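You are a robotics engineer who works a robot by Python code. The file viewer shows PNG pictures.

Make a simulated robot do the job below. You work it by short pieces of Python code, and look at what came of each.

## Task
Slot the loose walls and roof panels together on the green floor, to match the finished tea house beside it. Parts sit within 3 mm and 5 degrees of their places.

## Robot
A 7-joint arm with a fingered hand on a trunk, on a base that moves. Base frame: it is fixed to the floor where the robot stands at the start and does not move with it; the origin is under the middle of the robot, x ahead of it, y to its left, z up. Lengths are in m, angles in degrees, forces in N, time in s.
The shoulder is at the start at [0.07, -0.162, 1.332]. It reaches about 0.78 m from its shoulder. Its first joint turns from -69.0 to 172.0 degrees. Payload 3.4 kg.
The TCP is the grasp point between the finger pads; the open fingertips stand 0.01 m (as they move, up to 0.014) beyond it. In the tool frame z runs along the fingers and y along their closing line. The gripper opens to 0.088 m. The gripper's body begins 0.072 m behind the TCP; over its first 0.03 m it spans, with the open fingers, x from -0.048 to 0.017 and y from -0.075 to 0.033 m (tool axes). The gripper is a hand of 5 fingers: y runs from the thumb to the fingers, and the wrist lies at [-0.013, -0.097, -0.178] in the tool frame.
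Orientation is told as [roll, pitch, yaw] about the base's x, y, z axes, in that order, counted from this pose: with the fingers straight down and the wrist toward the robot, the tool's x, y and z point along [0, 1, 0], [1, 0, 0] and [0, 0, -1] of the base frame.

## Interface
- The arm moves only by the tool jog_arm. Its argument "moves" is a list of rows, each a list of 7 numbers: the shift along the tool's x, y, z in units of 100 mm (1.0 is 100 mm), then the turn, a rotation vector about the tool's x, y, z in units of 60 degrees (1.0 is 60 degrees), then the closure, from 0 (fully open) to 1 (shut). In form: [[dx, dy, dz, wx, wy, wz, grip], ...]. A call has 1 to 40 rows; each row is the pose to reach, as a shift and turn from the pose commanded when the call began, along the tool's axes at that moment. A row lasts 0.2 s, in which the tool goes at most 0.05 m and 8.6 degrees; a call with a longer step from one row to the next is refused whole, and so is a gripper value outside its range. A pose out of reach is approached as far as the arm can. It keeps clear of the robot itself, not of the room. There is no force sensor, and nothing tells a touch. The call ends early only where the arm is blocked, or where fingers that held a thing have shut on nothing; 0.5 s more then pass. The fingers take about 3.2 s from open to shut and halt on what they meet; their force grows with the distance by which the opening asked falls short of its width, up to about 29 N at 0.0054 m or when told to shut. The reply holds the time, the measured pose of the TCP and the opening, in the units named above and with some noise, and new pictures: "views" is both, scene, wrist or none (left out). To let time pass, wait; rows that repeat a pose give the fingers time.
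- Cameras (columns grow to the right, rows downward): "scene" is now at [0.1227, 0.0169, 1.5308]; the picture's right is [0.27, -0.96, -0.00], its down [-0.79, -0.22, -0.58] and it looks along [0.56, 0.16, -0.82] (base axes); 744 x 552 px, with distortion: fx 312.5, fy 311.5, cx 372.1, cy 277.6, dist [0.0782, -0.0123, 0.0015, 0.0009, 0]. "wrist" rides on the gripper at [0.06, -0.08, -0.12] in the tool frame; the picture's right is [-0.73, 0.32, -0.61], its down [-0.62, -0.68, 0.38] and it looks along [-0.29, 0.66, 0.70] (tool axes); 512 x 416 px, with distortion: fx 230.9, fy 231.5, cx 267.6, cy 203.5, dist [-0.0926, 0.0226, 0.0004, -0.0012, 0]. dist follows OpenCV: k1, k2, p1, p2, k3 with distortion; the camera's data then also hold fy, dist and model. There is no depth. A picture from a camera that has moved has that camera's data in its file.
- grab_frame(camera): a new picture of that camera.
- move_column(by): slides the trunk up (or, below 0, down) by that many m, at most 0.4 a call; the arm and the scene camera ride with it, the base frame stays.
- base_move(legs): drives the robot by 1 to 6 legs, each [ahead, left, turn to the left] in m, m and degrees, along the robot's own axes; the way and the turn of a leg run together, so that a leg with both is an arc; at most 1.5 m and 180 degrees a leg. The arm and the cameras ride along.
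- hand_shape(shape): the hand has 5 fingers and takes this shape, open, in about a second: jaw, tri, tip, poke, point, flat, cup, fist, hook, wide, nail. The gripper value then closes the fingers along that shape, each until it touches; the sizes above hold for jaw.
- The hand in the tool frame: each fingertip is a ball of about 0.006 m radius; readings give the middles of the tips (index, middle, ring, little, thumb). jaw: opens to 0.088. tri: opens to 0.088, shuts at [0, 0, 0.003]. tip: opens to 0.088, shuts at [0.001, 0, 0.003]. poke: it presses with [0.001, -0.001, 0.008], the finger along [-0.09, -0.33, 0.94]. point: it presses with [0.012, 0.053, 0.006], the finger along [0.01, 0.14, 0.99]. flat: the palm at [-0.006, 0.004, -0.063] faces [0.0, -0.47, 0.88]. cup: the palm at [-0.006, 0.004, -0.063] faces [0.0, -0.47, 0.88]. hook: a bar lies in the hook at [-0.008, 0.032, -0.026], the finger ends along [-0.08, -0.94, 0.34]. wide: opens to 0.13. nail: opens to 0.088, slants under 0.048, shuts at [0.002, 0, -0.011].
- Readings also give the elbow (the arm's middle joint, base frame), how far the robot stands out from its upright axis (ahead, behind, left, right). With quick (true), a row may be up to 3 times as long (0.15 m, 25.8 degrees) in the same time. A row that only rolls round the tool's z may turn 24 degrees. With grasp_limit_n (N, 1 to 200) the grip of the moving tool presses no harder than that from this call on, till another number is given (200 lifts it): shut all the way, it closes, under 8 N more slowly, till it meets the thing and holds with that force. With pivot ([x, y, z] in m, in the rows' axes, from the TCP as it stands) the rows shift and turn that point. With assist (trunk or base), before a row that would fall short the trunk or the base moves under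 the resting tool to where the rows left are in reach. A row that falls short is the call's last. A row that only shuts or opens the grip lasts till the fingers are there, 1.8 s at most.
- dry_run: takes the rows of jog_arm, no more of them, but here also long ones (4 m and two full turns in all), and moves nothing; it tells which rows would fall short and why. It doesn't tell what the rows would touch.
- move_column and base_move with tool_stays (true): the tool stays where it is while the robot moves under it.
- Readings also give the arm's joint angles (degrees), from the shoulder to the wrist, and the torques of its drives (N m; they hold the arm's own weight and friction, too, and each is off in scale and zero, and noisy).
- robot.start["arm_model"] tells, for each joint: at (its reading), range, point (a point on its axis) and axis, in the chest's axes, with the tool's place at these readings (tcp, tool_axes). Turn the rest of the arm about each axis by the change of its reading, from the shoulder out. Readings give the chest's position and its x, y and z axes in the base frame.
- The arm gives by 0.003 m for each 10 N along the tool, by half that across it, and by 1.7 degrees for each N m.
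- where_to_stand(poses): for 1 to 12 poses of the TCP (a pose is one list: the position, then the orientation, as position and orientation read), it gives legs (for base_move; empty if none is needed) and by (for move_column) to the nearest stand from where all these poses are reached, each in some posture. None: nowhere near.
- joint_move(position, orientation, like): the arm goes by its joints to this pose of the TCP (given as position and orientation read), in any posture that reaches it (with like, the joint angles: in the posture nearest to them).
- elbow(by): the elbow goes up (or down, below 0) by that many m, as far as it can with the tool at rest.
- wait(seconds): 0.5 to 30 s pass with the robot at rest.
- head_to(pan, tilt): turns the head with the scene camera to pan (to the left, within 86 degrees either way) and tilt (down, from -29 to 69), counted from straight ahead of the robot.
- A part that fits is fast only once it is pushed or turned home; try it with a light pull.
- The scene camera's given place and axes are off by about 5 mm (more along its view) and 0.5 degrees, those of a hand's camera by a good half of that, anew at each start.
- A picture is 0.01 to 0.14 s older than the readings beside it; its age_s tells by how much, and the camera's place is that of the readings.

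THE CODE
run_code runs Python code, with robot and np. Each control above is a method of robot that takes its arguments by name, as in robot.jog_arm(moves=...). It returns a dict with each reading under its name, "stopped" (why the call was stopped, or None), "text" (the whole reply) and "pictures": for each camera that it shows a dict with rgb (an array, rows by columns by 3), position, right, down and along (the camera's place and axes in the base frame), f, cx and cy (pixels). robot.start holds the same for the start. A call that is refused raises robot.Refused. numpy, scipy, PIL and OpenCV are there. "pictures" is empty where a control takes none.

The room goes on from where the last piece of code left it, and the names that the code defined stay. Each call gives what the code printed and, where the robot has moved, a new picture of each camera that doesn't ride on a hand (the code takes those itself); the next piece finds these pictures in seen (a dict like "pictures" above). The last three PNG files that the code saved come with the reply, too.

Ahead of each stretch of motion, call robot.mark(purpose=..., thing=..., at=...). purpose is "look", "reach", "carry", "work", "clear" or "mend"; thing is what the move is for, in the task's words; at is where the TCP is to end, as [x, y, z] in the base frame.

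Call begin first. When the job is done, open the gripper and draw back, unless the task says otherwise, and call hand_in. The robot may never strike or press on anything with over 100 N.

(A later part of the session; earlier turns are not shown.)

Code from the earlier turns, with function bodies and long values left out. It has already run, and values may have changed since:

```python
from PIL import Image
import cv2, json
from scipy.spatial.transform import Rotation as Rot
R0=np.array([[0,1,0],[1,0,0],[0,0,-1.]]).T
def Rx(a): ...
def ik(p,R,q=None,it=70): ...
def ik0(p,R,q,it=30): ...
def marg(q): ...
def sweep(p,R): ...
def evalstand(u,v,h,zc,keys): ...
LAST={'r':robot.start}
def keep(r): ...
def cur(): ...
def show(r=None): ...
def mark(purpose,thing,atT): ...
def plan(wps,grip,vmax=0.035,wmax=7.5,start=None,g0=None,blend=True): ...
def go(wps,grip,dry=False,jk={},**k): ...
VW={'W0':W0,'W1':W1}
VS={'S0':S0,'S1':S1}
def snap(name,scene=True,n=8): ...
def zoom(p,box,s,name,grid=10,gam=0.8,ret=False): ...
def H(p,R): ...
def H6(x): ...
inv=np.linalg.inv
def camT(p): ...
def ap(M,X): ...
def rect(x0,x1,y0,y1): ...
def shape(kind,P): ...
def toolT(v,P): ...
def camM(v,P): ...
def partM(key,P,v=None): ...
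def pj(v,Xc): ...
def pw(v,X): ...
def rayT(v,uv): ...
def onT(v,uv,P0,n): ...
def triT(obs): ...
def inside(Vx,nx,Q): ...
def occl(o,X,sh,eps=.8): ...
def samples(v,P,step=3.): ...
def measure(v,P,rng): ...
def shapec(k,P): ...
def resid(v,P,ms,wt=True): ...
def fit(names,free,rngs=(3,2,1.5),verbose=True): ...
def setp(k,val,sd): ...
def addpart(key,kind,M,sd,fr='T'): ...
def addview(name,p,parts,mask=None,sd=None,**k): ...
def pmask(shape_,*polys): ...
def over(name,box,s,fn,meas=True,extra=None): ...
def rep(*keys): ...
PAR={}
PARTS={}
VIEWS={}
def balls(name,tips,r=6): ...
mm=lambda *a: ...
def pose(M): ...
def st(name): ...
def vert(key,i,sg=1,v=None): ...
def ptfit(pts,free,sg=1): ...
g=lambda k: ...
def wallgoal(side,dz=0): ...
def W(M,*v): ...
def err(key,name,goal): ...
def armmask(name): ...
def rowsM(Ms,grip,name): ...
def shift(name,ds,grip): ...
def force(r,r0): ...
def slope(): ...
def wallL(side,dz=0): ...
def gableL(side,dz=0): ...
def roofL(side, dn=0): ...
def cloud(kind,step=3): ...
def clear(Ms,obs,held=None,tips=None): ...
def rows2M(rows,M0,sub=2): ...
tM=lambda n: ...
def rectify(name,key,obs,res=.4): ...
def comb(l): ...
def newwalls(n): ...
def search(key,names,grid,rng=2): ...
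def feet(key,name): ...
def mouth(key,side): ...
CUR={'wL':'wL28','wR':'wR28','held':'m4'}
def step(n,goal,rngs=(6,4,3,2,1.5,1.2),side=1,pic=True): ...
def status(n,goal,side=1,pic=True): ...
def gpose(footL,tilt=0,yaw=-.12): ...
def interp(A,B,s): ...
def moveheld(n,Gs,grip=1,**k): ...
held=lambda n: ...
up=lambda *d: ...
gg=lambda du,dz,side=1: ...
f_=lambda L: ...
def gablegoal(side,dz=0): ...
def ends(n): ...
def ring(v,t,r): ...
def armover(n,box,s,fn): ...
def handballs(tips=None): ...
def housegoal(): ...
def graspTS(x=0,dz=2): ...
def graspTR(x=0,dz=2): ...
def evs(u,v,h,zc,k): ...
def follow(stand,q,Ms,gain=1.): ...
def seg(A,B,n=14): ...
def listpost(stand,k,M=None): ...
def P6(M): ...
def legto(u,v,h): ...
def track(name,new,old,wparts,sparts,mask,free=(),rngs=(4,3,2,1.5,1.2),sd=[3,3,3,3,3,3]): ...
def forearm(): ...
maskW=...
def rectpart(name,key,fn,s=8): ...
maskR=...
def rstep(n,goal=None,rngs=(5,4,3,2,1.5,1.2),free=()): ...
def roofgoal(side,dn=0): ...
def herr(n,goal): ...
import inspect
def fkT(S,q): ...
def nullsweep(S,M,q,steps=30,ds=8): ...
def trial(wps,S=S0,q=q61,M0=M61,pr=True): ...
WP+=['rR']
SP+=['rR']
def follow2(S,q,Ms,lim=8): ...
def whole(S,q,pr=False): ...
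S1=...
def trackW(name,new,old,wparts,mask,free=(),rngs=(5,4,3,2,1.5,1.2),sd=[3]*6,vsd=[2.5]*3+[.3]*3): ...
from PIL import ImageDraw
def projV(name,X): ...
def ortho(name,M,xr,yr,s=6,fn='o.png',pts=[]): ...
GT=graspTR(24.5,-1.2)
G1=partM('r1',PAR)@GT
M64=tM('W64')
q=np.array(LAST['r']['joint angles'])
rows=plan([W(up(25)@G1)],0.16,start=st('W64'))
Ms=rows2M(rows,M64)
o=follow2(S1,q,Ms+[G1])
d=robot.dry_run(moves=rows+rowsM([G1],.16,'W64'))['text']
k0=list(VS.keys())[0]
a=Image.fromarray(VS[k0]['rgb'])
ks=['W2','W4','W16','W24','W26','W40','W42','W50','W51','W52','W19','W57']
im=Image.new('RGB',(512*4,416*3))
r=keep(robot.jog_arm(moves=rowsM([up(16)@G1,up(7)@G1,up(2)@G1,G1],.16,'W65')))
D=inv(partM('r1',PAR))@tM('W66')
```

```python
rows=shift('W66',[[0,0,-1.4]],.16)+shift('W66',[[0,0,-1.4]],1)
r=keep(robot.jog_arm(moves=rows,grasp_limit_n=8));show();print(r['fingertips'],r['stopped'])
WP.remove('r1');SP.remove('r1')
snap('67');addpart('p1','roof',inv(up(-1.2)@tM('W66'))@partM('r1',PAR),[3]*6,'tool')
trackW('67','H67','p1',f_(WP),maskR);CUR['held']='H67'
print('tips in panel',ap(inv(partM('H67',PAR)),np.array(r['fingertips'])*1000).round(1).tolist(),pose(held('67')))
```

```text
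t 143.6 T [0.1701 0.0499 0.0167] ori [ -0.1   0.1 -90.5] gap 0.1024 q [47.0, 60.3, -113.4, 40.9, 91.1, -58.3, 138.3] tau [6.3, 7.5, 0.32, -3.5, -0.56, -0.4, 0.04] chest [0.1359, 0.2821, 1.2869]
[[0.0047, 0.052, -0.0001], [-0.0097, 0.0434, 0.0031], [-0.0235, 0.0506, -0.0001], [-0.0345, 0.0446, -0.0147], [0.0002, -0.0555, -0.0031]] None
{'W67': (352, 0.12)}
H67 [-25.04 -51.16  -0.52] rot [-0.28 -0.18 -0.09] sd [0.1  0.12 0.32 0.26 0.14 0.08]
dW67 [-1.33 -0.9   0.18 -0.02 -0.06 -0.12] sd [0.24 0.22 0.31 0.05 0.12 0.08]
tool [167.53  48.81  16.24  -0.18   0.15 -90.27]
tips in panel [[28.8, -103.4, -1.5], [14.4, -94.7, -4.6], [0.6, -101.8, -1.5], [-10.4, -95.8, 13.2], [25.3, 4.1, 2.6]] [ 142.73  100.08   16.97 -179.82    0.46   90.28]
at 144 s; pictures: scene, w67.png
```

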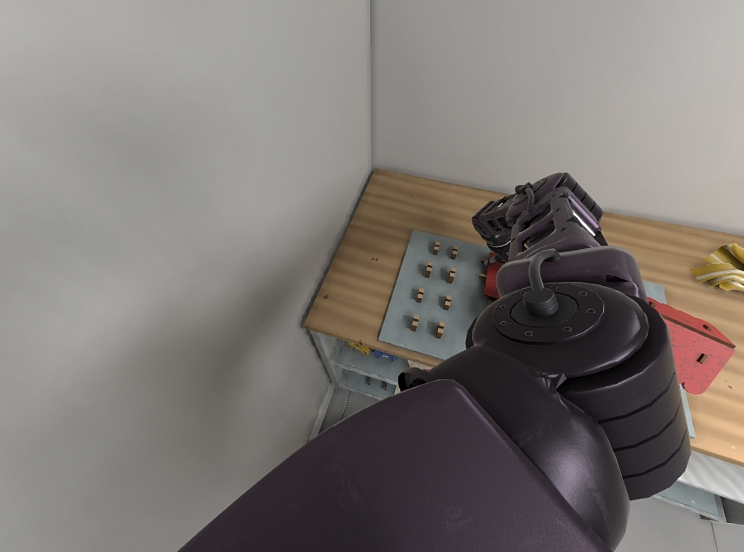

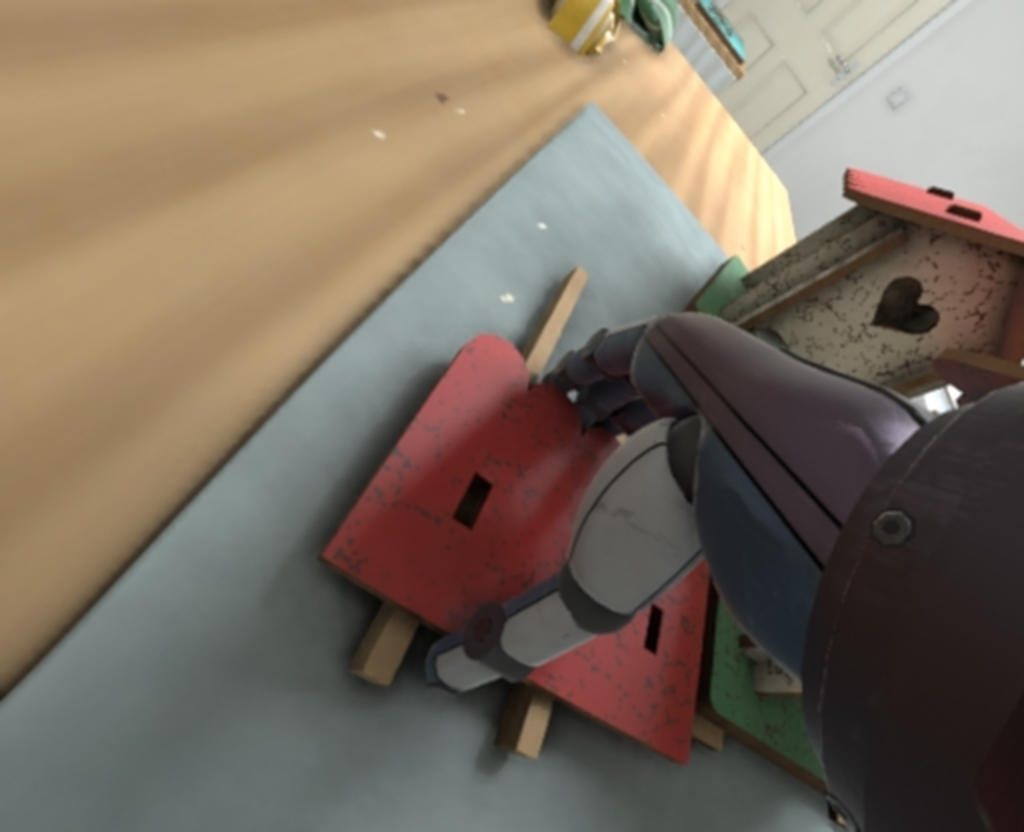

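```python
GL=roofgoal(1)@inv(partM('H67',PAR))
mark('carry','roof panel',GL[:3,3]/1000)
r=keep(robot.jog_arm(moves=shift('W67',[[0,0,3],[0,0,8],[1,0,14]],1)));show();print(r['fingertips'],r['stopped'])
def lstep(n,goal=None,rngs=(5,4,3,2,1.5,1.2),free=()):
    snap(n);trackW(n,'H'+n,CUR['held'],f_(WP),maskR,rngs=rngs,free=free,sd=[4,4,4,4,6,4]);CUR['held']='H'+n
    print('tips in panel',ap(inv(partM('H'+n,PAR)),np.array(LAST['r']['fingertips'])*1000).round(1).tolist())
    if goal is not None:
        D=inv(goal)@held(n);print('holes err (along ridge, up slope, normal)',herr(n,goal).tolist(),'rot',Rot.from_matrix(D[:3,:3]).as_rotvec(degrees=True).round(2))
lstep('68');print(pose(held('68')))
```

```text
t 144.8 T [0.1718 0.0495 0.0298] ori [ -0.1  -0.2 -90.4] gap 0.1026 q [49.8, 63.2, -113.9, 46.1, 88.3, -59.8, 140.7] tau [6.49, 7.88, 1.6, -3.34, -0.33, -0.35, -0.05] chest [0.1364, 0.2819, 1.2869]
[[0.005, 0.0497, -0.0001], [-0.009, 0.0419, 0.0046], [-0.0231, 0.0482, 0.0005], [-0.0345, 0.0446, -0.0147], [-0.0001, -0.05, 0.0008]] None
{'W68': (257, 0.14)}
H68 [-27.45 -50.88  -1.71] rot [ 0.66 -0.91 -5.82] sd [1.39 3.98 3.38 3.77 3.12 0.84]
dW68 [-1.37 -0.29  1.04 -0.02  0.04 -0.13] sd [0.25 0.2  0.36 0.06 0.11 0.07]
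tool [168.46  49.    30.06  -0.07  -0.16 -90.21]
tips in panel [[21.1, -103.6, -1.1], [8.1, -94.3, -6.0], [-6.6, -99.0, -2.1], [-17.8, -94.1, 12.9], [27.1, -3.9, -2.1]]
[ 141.2    99.99   31.66 -179.04    0.05   96.16]
at 154 s; pictures: scene, w68.png
```

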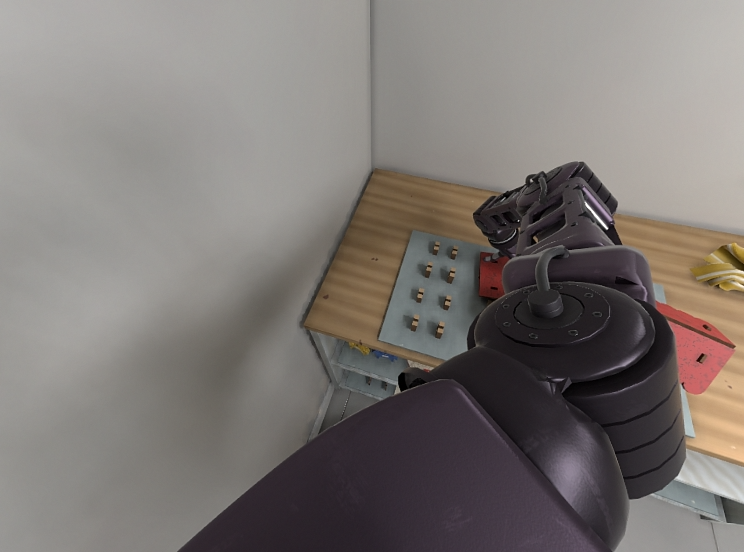

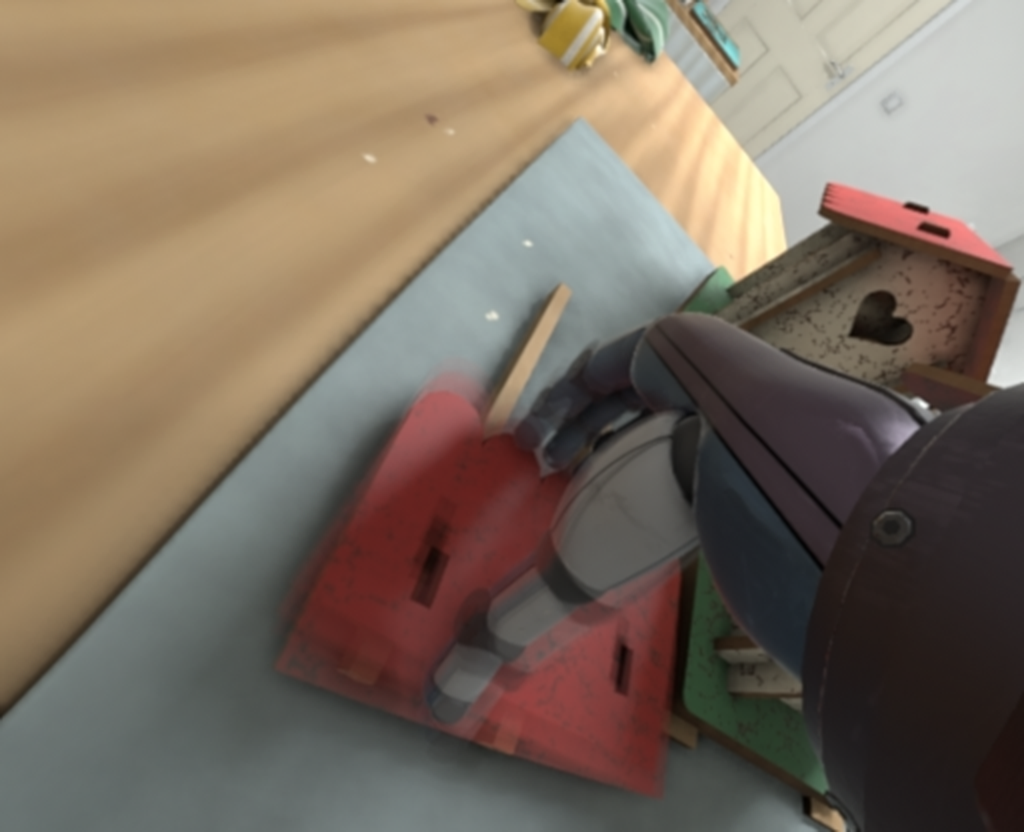

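```python
r=robot.grab_frame(camera='wrist');print(r['text'][:1200])
Image.fromarray(r['pictures']['wrist']['rgb']).resize((1024,832),Image.LANCZOS).save('o1.png')
r2_=robot.grab_frame(camera='scene')
Image.fromarray(r2_['pictures']['scene']['rgb'][210:330,430:570]).resize((1120,960),Image.LANCZOS).save('o2.png')
```

```text
taken
at 156 s; pictures: o1.png, o2.png
```

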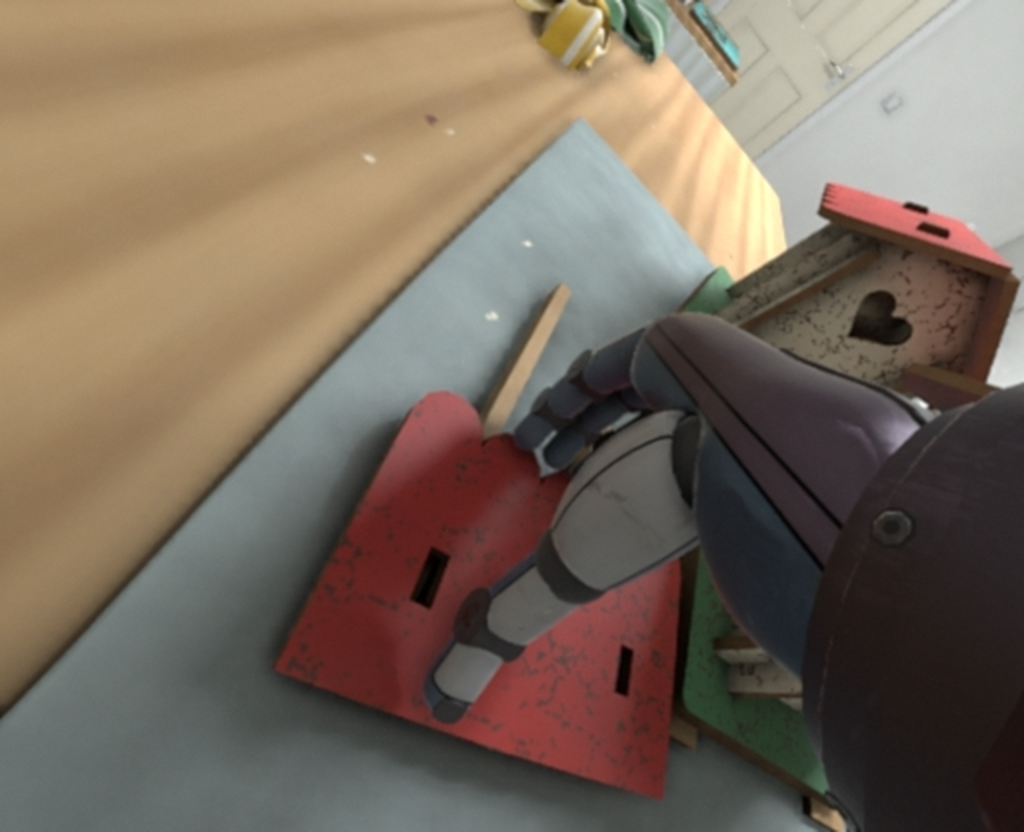

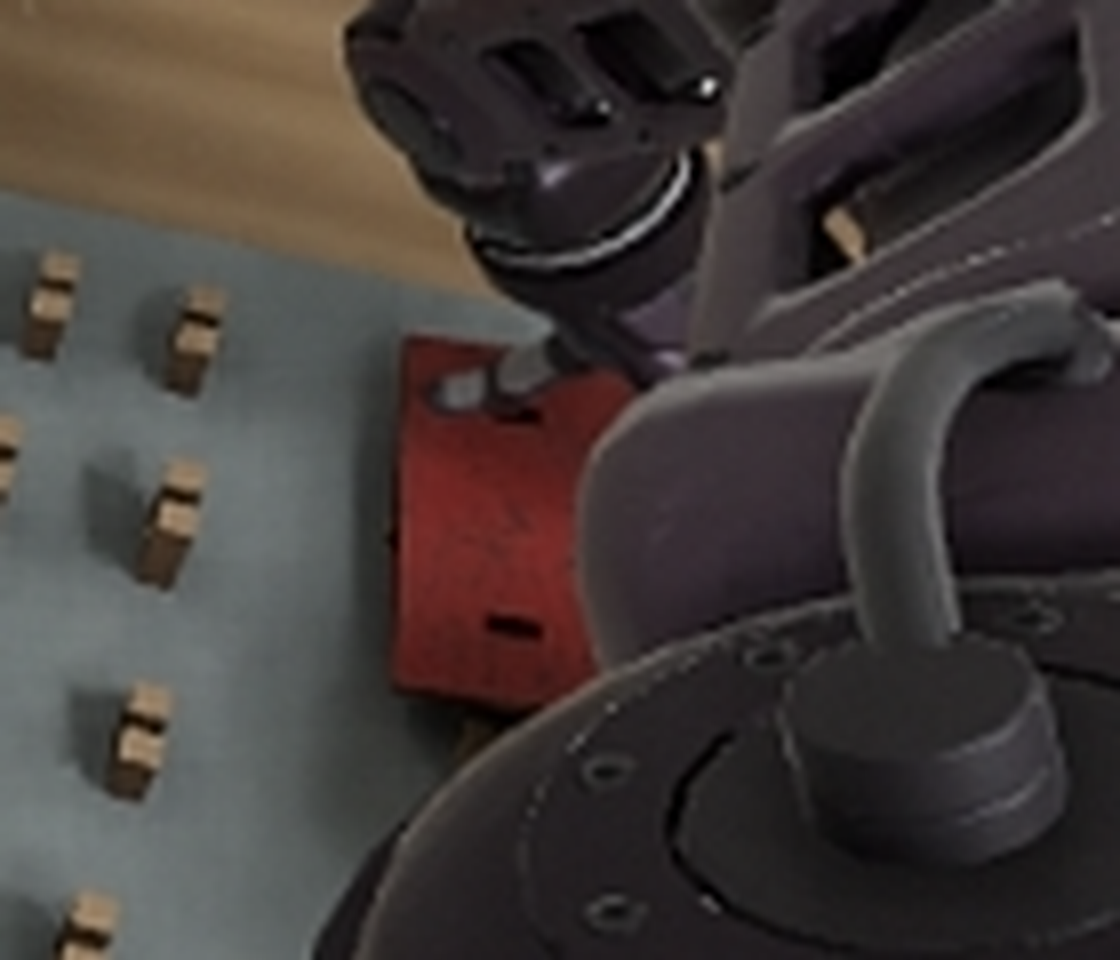

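```python
snap('69',n=4)
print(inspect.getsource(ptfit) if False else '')
p=VW['W69'];K=np.array([[p['f'],0,p['cx']],[0,p['fy'],p['cy']],[0,0,1.]]);t=g('Rt')/2
X=np.array([[70,0,t],[-70,0,t],[41.9,-35.1,t],[-41.9,-35.1,t],[42,-84,t],[14,-84,t]])
uv=(np.array([[277,667],[664,795],[430.3,577.8],[624.5,670.3],[483,442],[541,478]])+.5)/2-.5
ok,rv,tv=cv2.solvePnP(X,uv,K,np.array(p['dist'],float),flags=cv2.SOLVEPNP_SQPNP)
Mp=camM(VIEWS['W68'],PAR)@H(tv.ravel(),cv2.Rodrigues(rv)[0]);print(Mp.round(3))
addpart('r1b','roof',Mp,[4]*6)
print(type(maskR),getattr(maskR,'shape',None),getattr(maskR,'dtype',None),np.mean(maskR) if hasattr(maskR,'shape') else maskR)
```

```text
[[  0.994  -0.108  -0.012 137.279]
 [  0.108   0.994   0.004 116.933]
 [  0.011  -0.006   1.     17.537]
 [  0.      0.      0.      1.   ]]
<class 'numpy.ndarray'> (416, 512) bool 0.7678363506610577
at 162 s; pictures: w69.png
```

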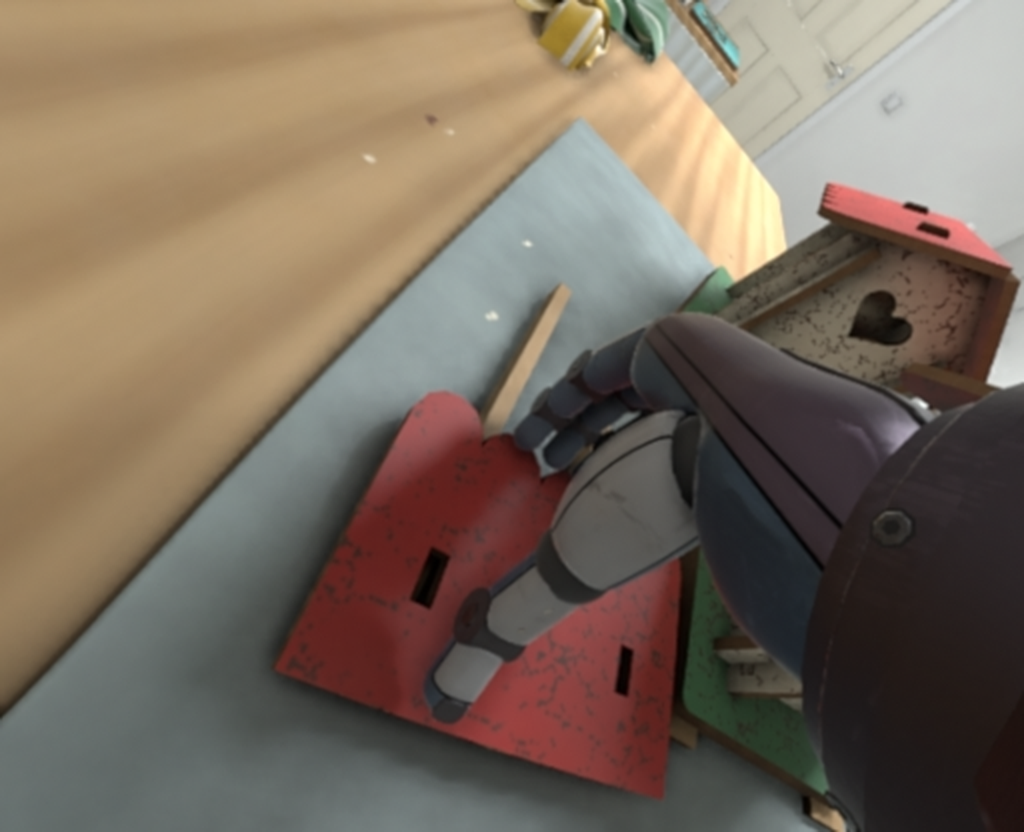

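```python
for n in ('66','67','61'):
    over('W'+n,(190,270,290,380),9,'o%s.png'%n,meas=False,extra=balls('W'+n,VW['W'+n]['rd']['fingertips']))
def onx(name,uv,x):
    p=VW[name];K=np.array([[p['f'],0,p['cx']],[0,p['fy'],p['cy']],[0,0,1.]])
    d=np.r_[cv2.undistortPoints(np.array([[uv]],float),K,np.array(p['dist'],float))[0,0],1]
    C=inv(tM(name))@camM(VIEWS[name],PAR);d=C[:3,:3]@d;return (C[:3,3]+d*(x-C[0,3])/d[0]).round(1)
print([onx('W67',(242.2,313.2),x) for x in(6,8)],[onx('W61',(236,309),x) for x in(6,8)])
```

```text
[array([  6. , -50.4, -18.5]), array([  8. , -51.5, -22.2])] [array([  6. , -47.8, -10.6]), array([  8. , -49. , -14.7])]
at 162 s; pictures: o66.png, o67.png, o61.png
```

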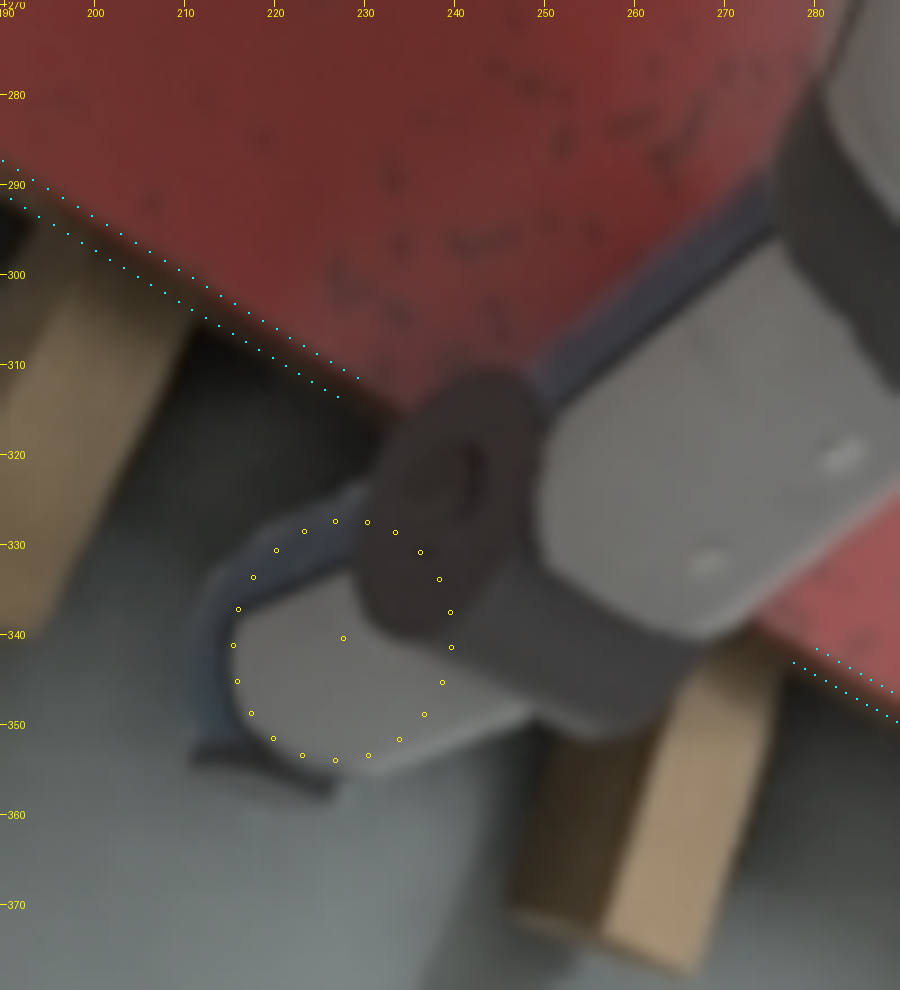

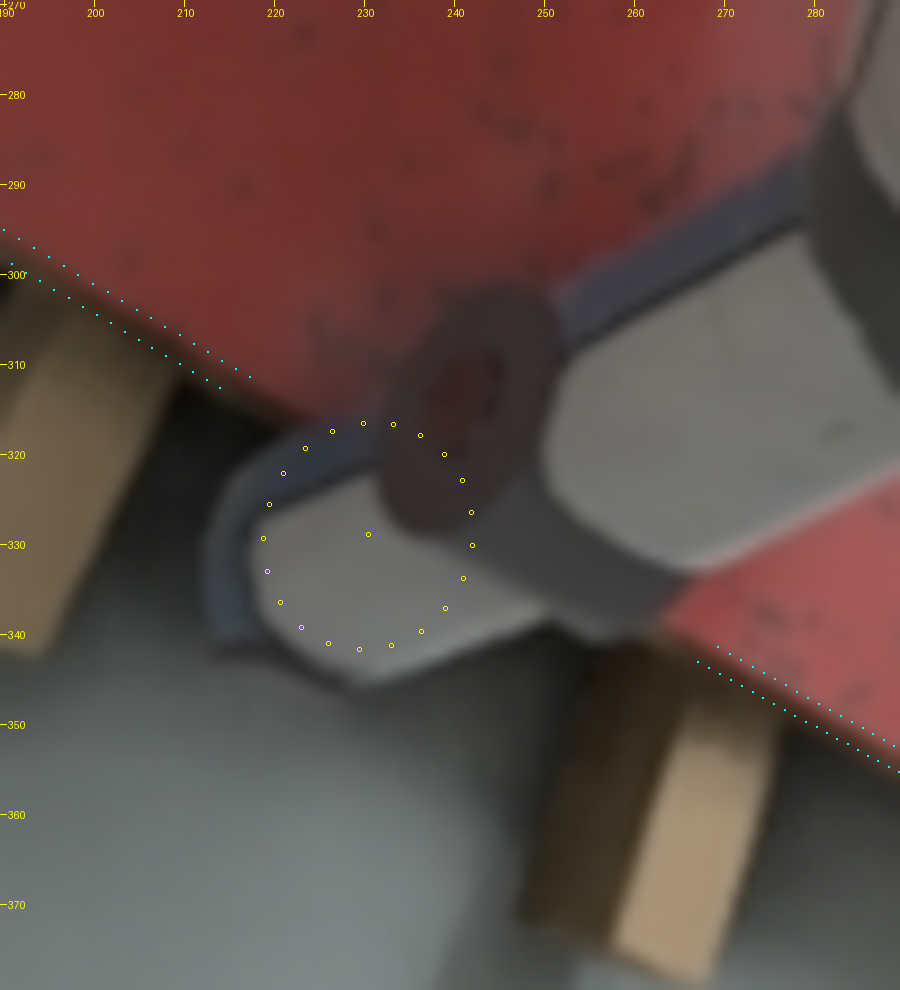

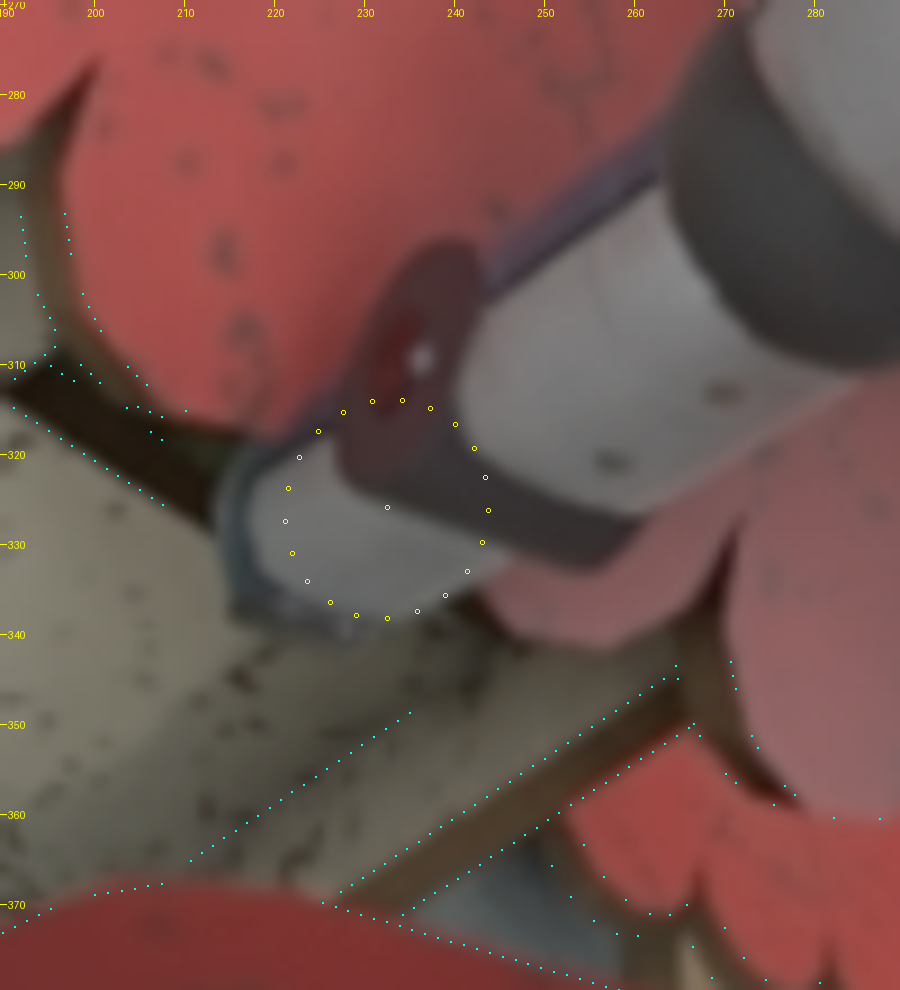

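```python
mark('mend','roof panel',ap(Mp,[20,-48,-3])/1000)
r=keep(robot.jog_arm(moves=[[0,0,0,0,0,0,.14]]));show();print(r['fingertips'],r['stopped'])
snap('70');trackW('70',None,None,f_(WP)+['r1b'],maskW,free=['r1b'])
P1=partM('r1b',PAR);print(P1.round(3))
tips=np.array([[4.8,54.3,0],[-9.3,46,3],[-23.3,54.3,0],[0,-54.3,-3]])
pp=ap(P1@graspTR(20.5,0),tips);print(pp.round(1))
ortho('W70',up(14.4),(100,220),(-50,135),5,'o1.png',[(x,y,6) for x,y,z in pp])
ortho('W64',up(14.4),(100,220),(-50,135),5,'o2.png',[(x,y,6) for x,y,z in pp])
ortho('W65',up(14.4),(100,220),(-50,135),5,'o3.png',[(x,y,6) for x,y,z in pp])
im=Image.new('RGB',(1800,925));[im.paste(Image.open('o%d.png'%(i+1)),(600*i,0)) for i in range(3)];im.save('o4.png')
```

```text
t 163.9 T [0.172  0.0497 0.03  ] ori [ -0.1  -0.2 -90.5] gap 0.1119 q [49.9, 63.2, -113.9, 46.0, 88.4, -59.8, 140.6] tau [6.43, 7.87, 1.34, -2.97, -0.42, -0.24, 0.0] chest [0.1363, 0.282, 1.2869]
[[0.0044, 0.061, -0.0046], [-0.0097, 0.0621, -0.0036], [-0.0227, 0.0616, -0.0071], [-0.038, 0.0581, -0.0243], [-0.0007, -0.0627, -0.0063]] None
{'W70': (448, 0.12)}
r1b [136.82 117.31  16.96] rot [ 0.02  0.71 -0.62] sd [0.27 0.16 0.4  0.22 0.16 0.09]
dW70 [-1.27 -0.21  1.02 -0.04  0.06 -0.12] sd [0.19 0.17 0.3  0.04 0.11 0.06]
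tool [168.52  49.3   29.56  -0.07  -0.1  -90.21]
[[  0.995  -0.098   0.    136.818]
 [  0.098   0.995   0.004 117.314]
 [ -0.001  -0.004   1.     16.962]
 [  0.      0.      0.      1.   ]]
[[172.   17.6  17.4]
 [157.2  24.5  14.3]
 [144.1  14.9  17.4]
 [156.6 125.3  19.9]]
at 164 s; pictures: scene, o2.png, o3.png, o4.png
```

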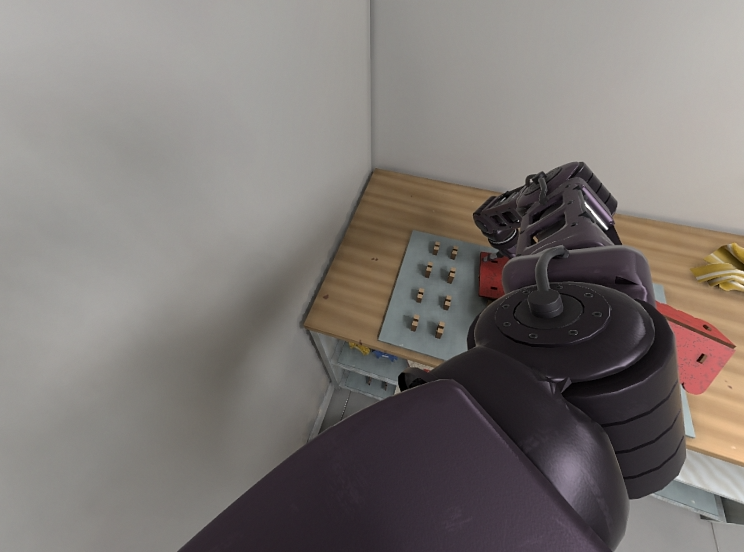

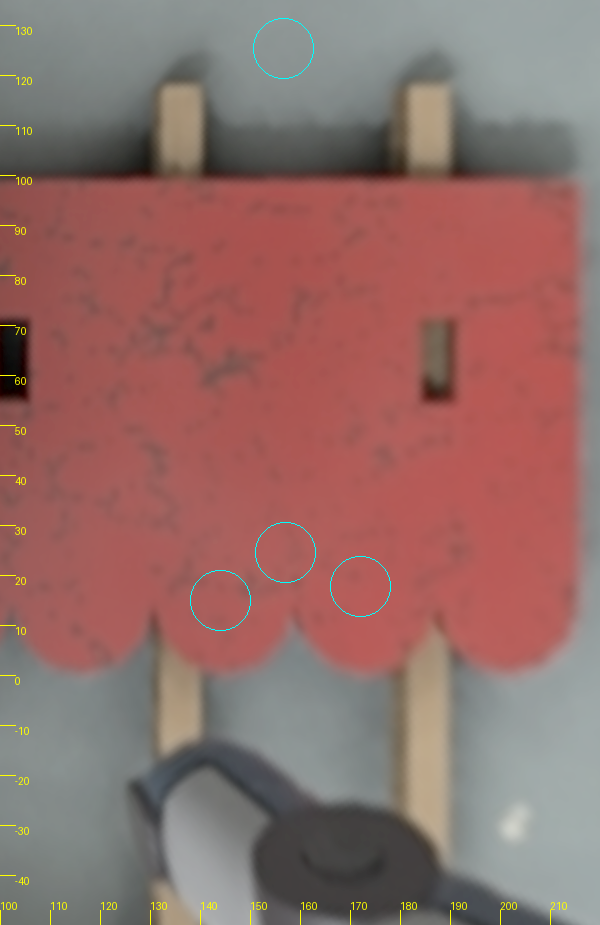

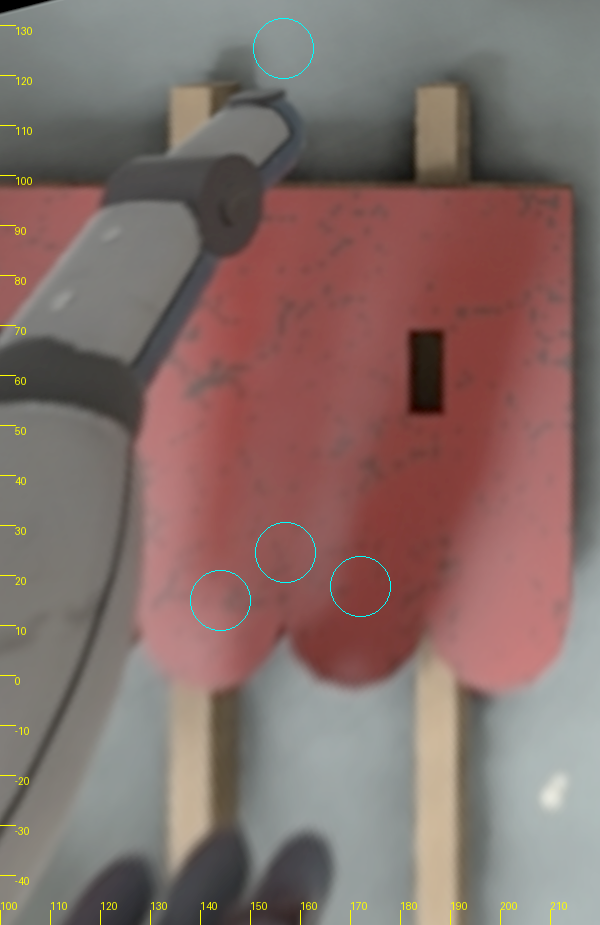

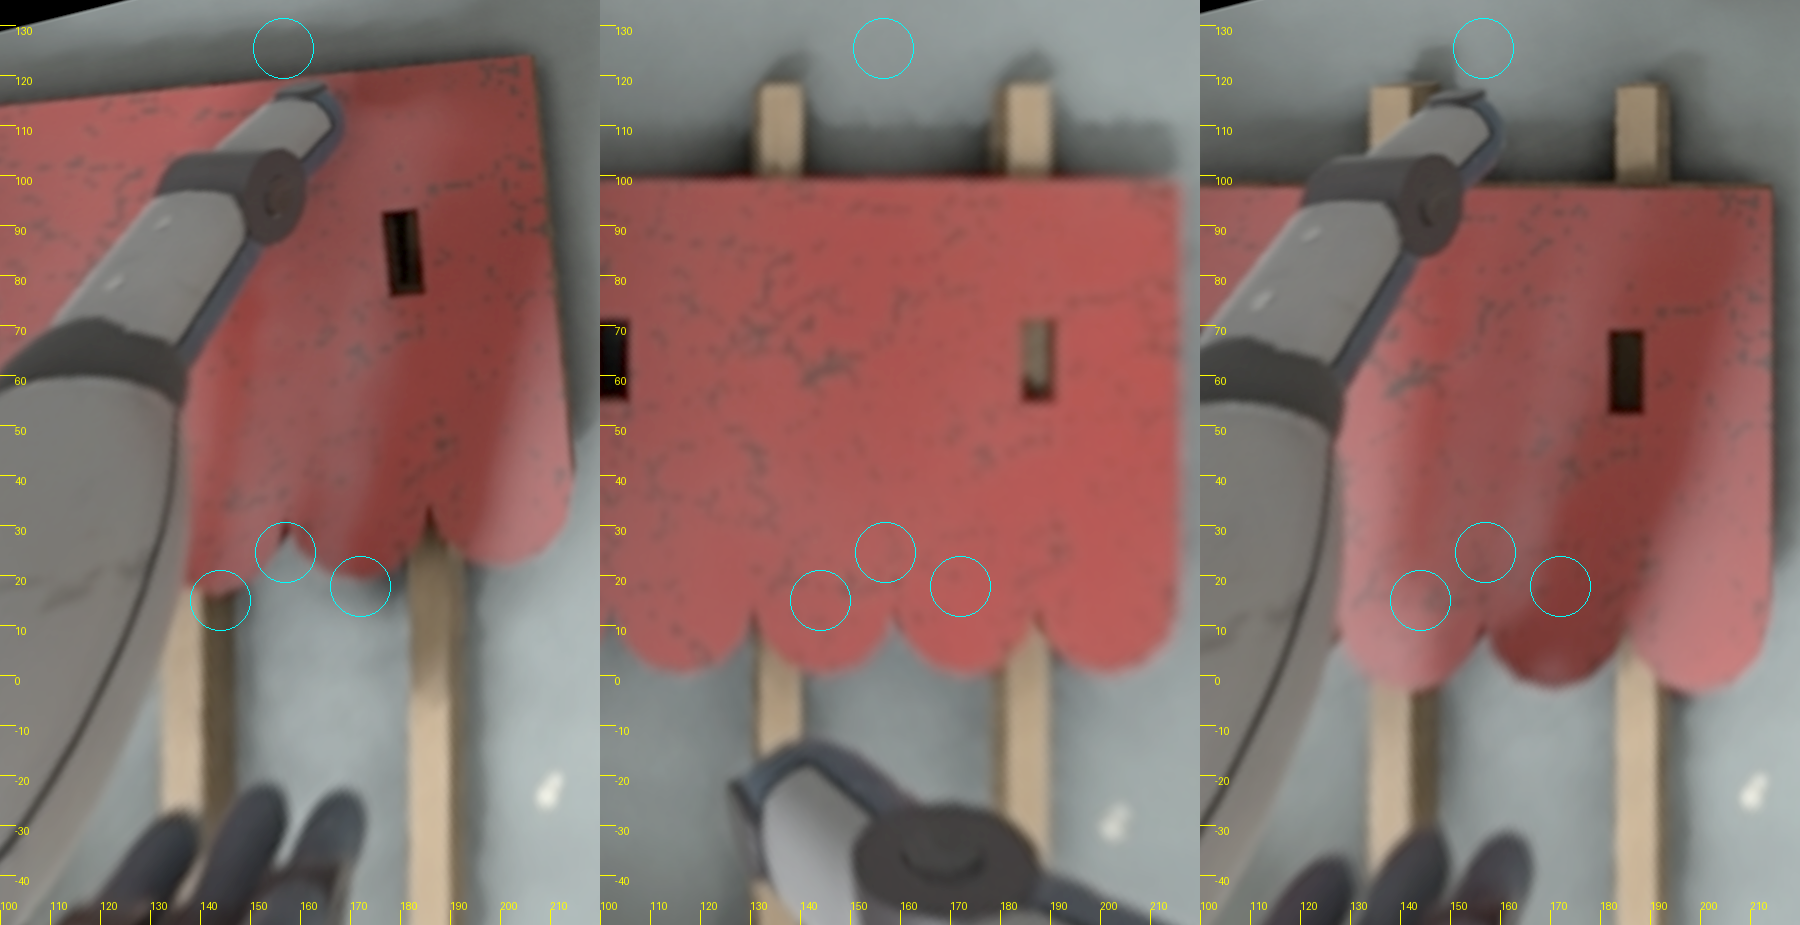

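```python
GT=H([23.5,-50,-4.2],Rx(-1.0)@np.diag([1.,-1,-1]));G2=P1@GT
print(ap(GT,tips).round(1))
M70=tM('W70');A=up(16)@G2
Ms=[interp(M70,A,.3),interp(M70,A,.75),up(-1)@A,up(9)@G2,up(3)@G2,G2]
clear(rows2M(rowsM(Ms,.14,'W70'),M70),['r1b'])
r=keep(robot.jog_arm(moves=rowsM(Ms,.14,'W70')));show();print(force(r,VW['W70']['rd']))
snap('71');trackW('71',None,None,f_(WP)+['r1b'],maskW,free=['r1b'])
D=inv(partM('r1b',PAR))@tM('W71');print(D.round(3));print(ap(D,np.array(r['fingertips'])*1000).round(1));print(ap(D,tips).round(1))
```

```text
[[  28.3 -104.3   -3.3]
 [  14.2  -96.    -6.4]
 [   0.2 -104.3   -3.3]
 [  23.5    4.3   -2.1]]
{'r1b': (3, 'f4', 12)}
t 165.5 T [0.1691 0.0701 0.0157] ori [ -0.1  -1.2 -84.7] gap 0.1119 q [49.2, 60.0, -114.6, 46.4, 83.9, -58.4, 142.2] tau [6.08, 6.79, 1.46, -3.06, -0.46, -0.2, 0.0] chest [0.1361, 0.2821, 1.2869]
[ 0.1  0.  -0.8]
{'W71': (334, 0.11)}
r1b [136.89 116.95  16.78] rot [-0.06  0.82 -0.54] sd [0.33 0.26 0.47 0.26 0.19 0.11]
dW71 [-1.36 -0.68 -0.01  0.03 -0.15 -0.19] sd [0.27 0.25 0.37 0.06 0.14 0.08]
tool [165.17  69.56  13.38  -0.06  -1.05 -84.31]
[[  1.      0.      0.002  23.457]
 [  0.     -1.     -0.013 -49.938]
 [  0.002   0.013  -1.     -3.595]
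 [  0.      0.      0.      1.   ]]
[[  27.8 -110.9    1.8]
 [  13.8 -112.     0.8]
 [   0.7 -111.4    4.3]
 [ -14.6 -107.7   21.4]
 [  22.7   12.8    1.9]]
[[  28.3 -104.2   -2.9]
 [  14.2  -96.    -6. ]
 [   0.2 -104.2   -2.9]
 [  23.5    4.4   -1.3]]
at 166 s; pictures: scene, w71.png
```

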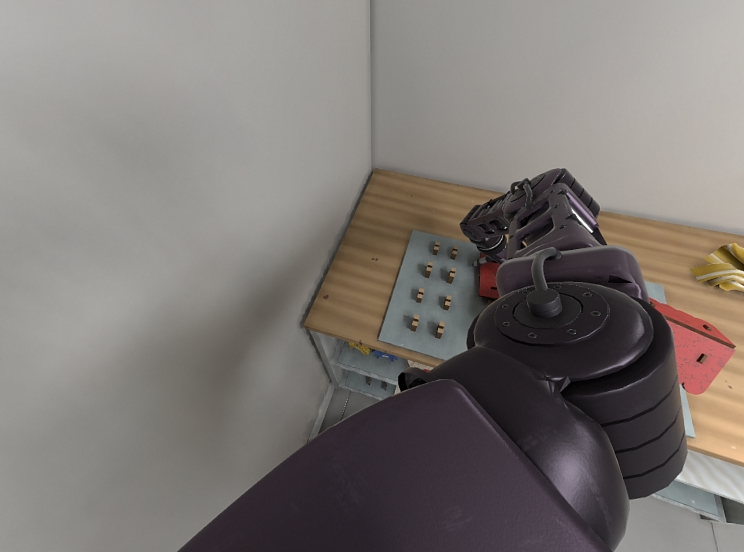

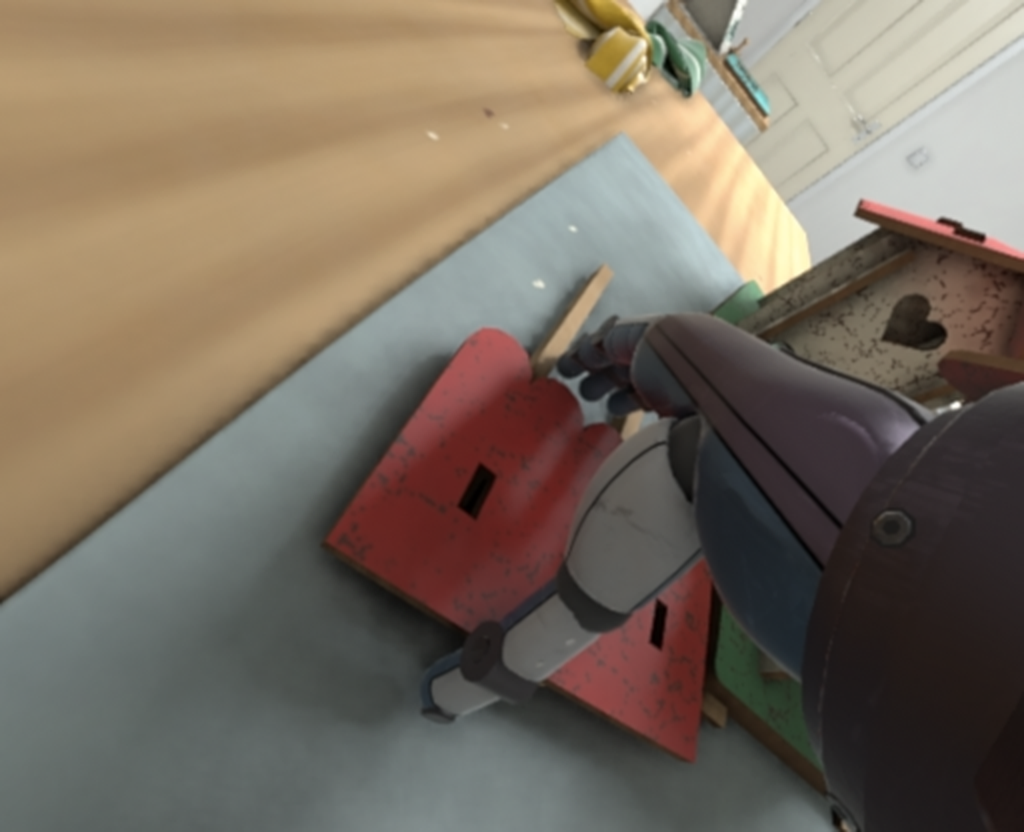

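```python
r=keep(robot.jog_arm(moves=[[0,0,0,0,0,0,1]],grasp_limit_n=8));show();print(r['fingertips'],r['stopped'])
snap('72');addpart('p2','roof',inv(tM('W71'))@partM('r1b',PAR),[3]*6,'tool')
trackW('72','H72','p2',f_(WP),maskR);CUR['held']='H72'
print('tips in panel',ap(inv(partM('H72',PAR)),np.array(r['fingertips'])*1000).round(1).tolist(),pose(held('72')))
```

```text
t 167.7 T [0.1686 0.0704 0.0158] ori [  0.2  -0.9 -84.6] gap 0.0901 q [49.2, 60.1, -114.5, 46.6, 83.9, -58.2, 142.2] tau [5.87, 7.63, 1.04, -2.66, -0.49, -0.08, -0.03] chest [0.1343, 0.2815, 1.2865]
[[0.0036, 0.0533, -0.0004], [-0.0096, 0.043, 0.0025], [-0.023, 0.0506, 0.0002], [-0.0352, 0.0439, -0.0129], [0.0012, -0.0535, -0.0008]] None
{'W72': (335, 0.12)}
H72 [-21.85 -50.73  -4.1 ] rot [-0.24 -0.11  0.98] sd [0.09 0.11 0.31 0.24 0.14 0.07]
dW72 [-2.49  1.49 -0.31 -0.05 -0.18 -0.25] sd [0.27 0.27 0.36 0.06 0.13 0.08]
tool [164.57  69.77  13.41  -0.04  -0.82 -84.33]
tips in panel [[27.2, -103.6, -2.7], [13.9, -93.6, -5.7], [0.6, -101.4, -3.4], [-11.8, -94.8, 9.6], [23.0, 3.1, -3.3]] [ 137.81  118.14   16.8  -179.77    0.31   94.69]
at 168 s; pictures: scene, w72.png
```

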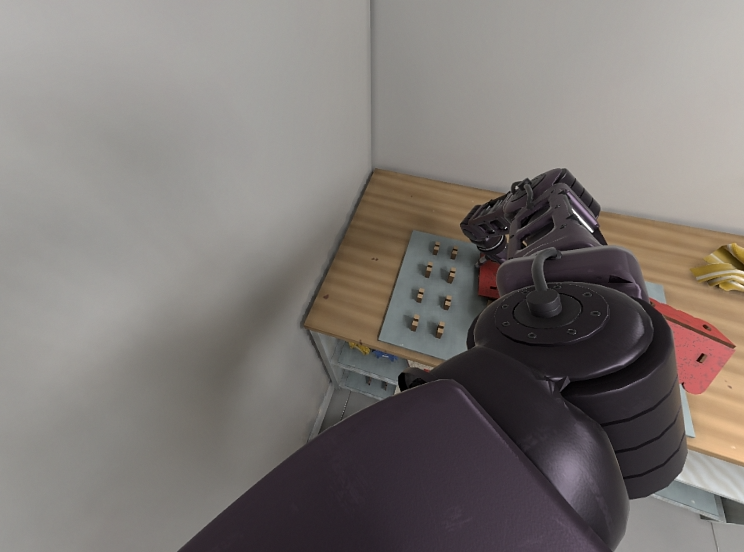

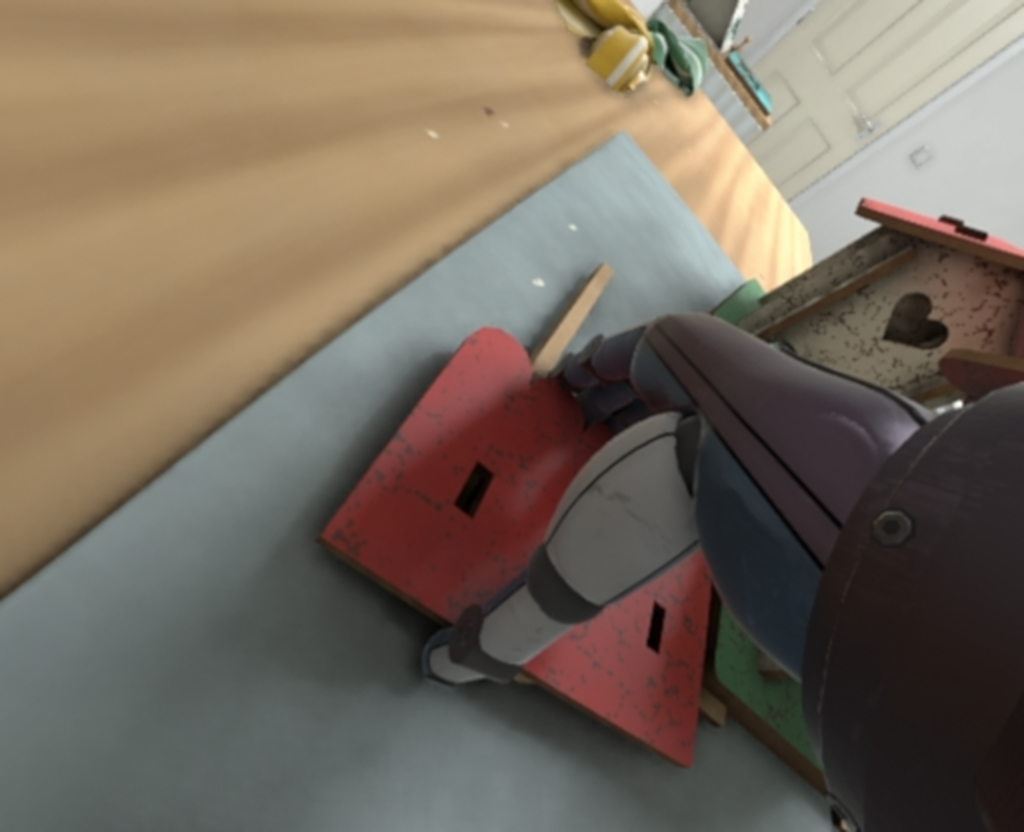

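```python
GL=roofgoal(1)@inv(partM('H72',PAR))
mark('carry','roof panel',GL[:3,3]/1000)
r=keep(robot.jog_arm(moves=shift('W72',[[0,0,3],[0,0,8],[1,0,15]],1)));show();print(r['fingertips'],r['stopped'])
lstep('73');print(pose(held('73')))
```

```text
t 168.7 T [0.1686 0.0694 0.0281] ori [  0.2  -1.1 -84.6] gap 0.0914 q [52.0, 63.1, -114.8, 51.6, 81.3, -60.2, 144.1] tau [7.04, 7.59, 1.67, -2.63, -0.46, -0.41, 0.01] chest [0.1345, 0.2814, 1.2868]
[[0.0036, 0.0533, -0.0004], [-0.0096, 0.043, 0.0025], [-0.0232, 0.052, -0.0004], [-0.0352, 0.0439, -0.0129], [0.0012, -0.0535, -0.0008]] None
{'W73': (361, 0.14)}
H73 [-21.74 -50.75  -4.1 ] rot [-0.01  0.71 -0.06] sd [0.09 0.12 0.32 0.25 0.15 0.07]
dW73 [-2.13 -0.46  0.3   0.03 -0.15 -0.17] sd [0.25 0.2  0.41 0.06 0.12 0.07]
tool [166.    69.24  27.78  -0.01  -1.1  -84.33]
tips in panel [[27.0, -103.7, -3.0], [13.6, -93.6, -5.9], [0.2, -102.8, -2.8], [-11.9, -94.8, 9.7], [22.9, 3.1, -3.5]]
[139.34 117.66  30.9  179.48   0.59  94.76]
at 169 s; pictures: scene, w73.png
```

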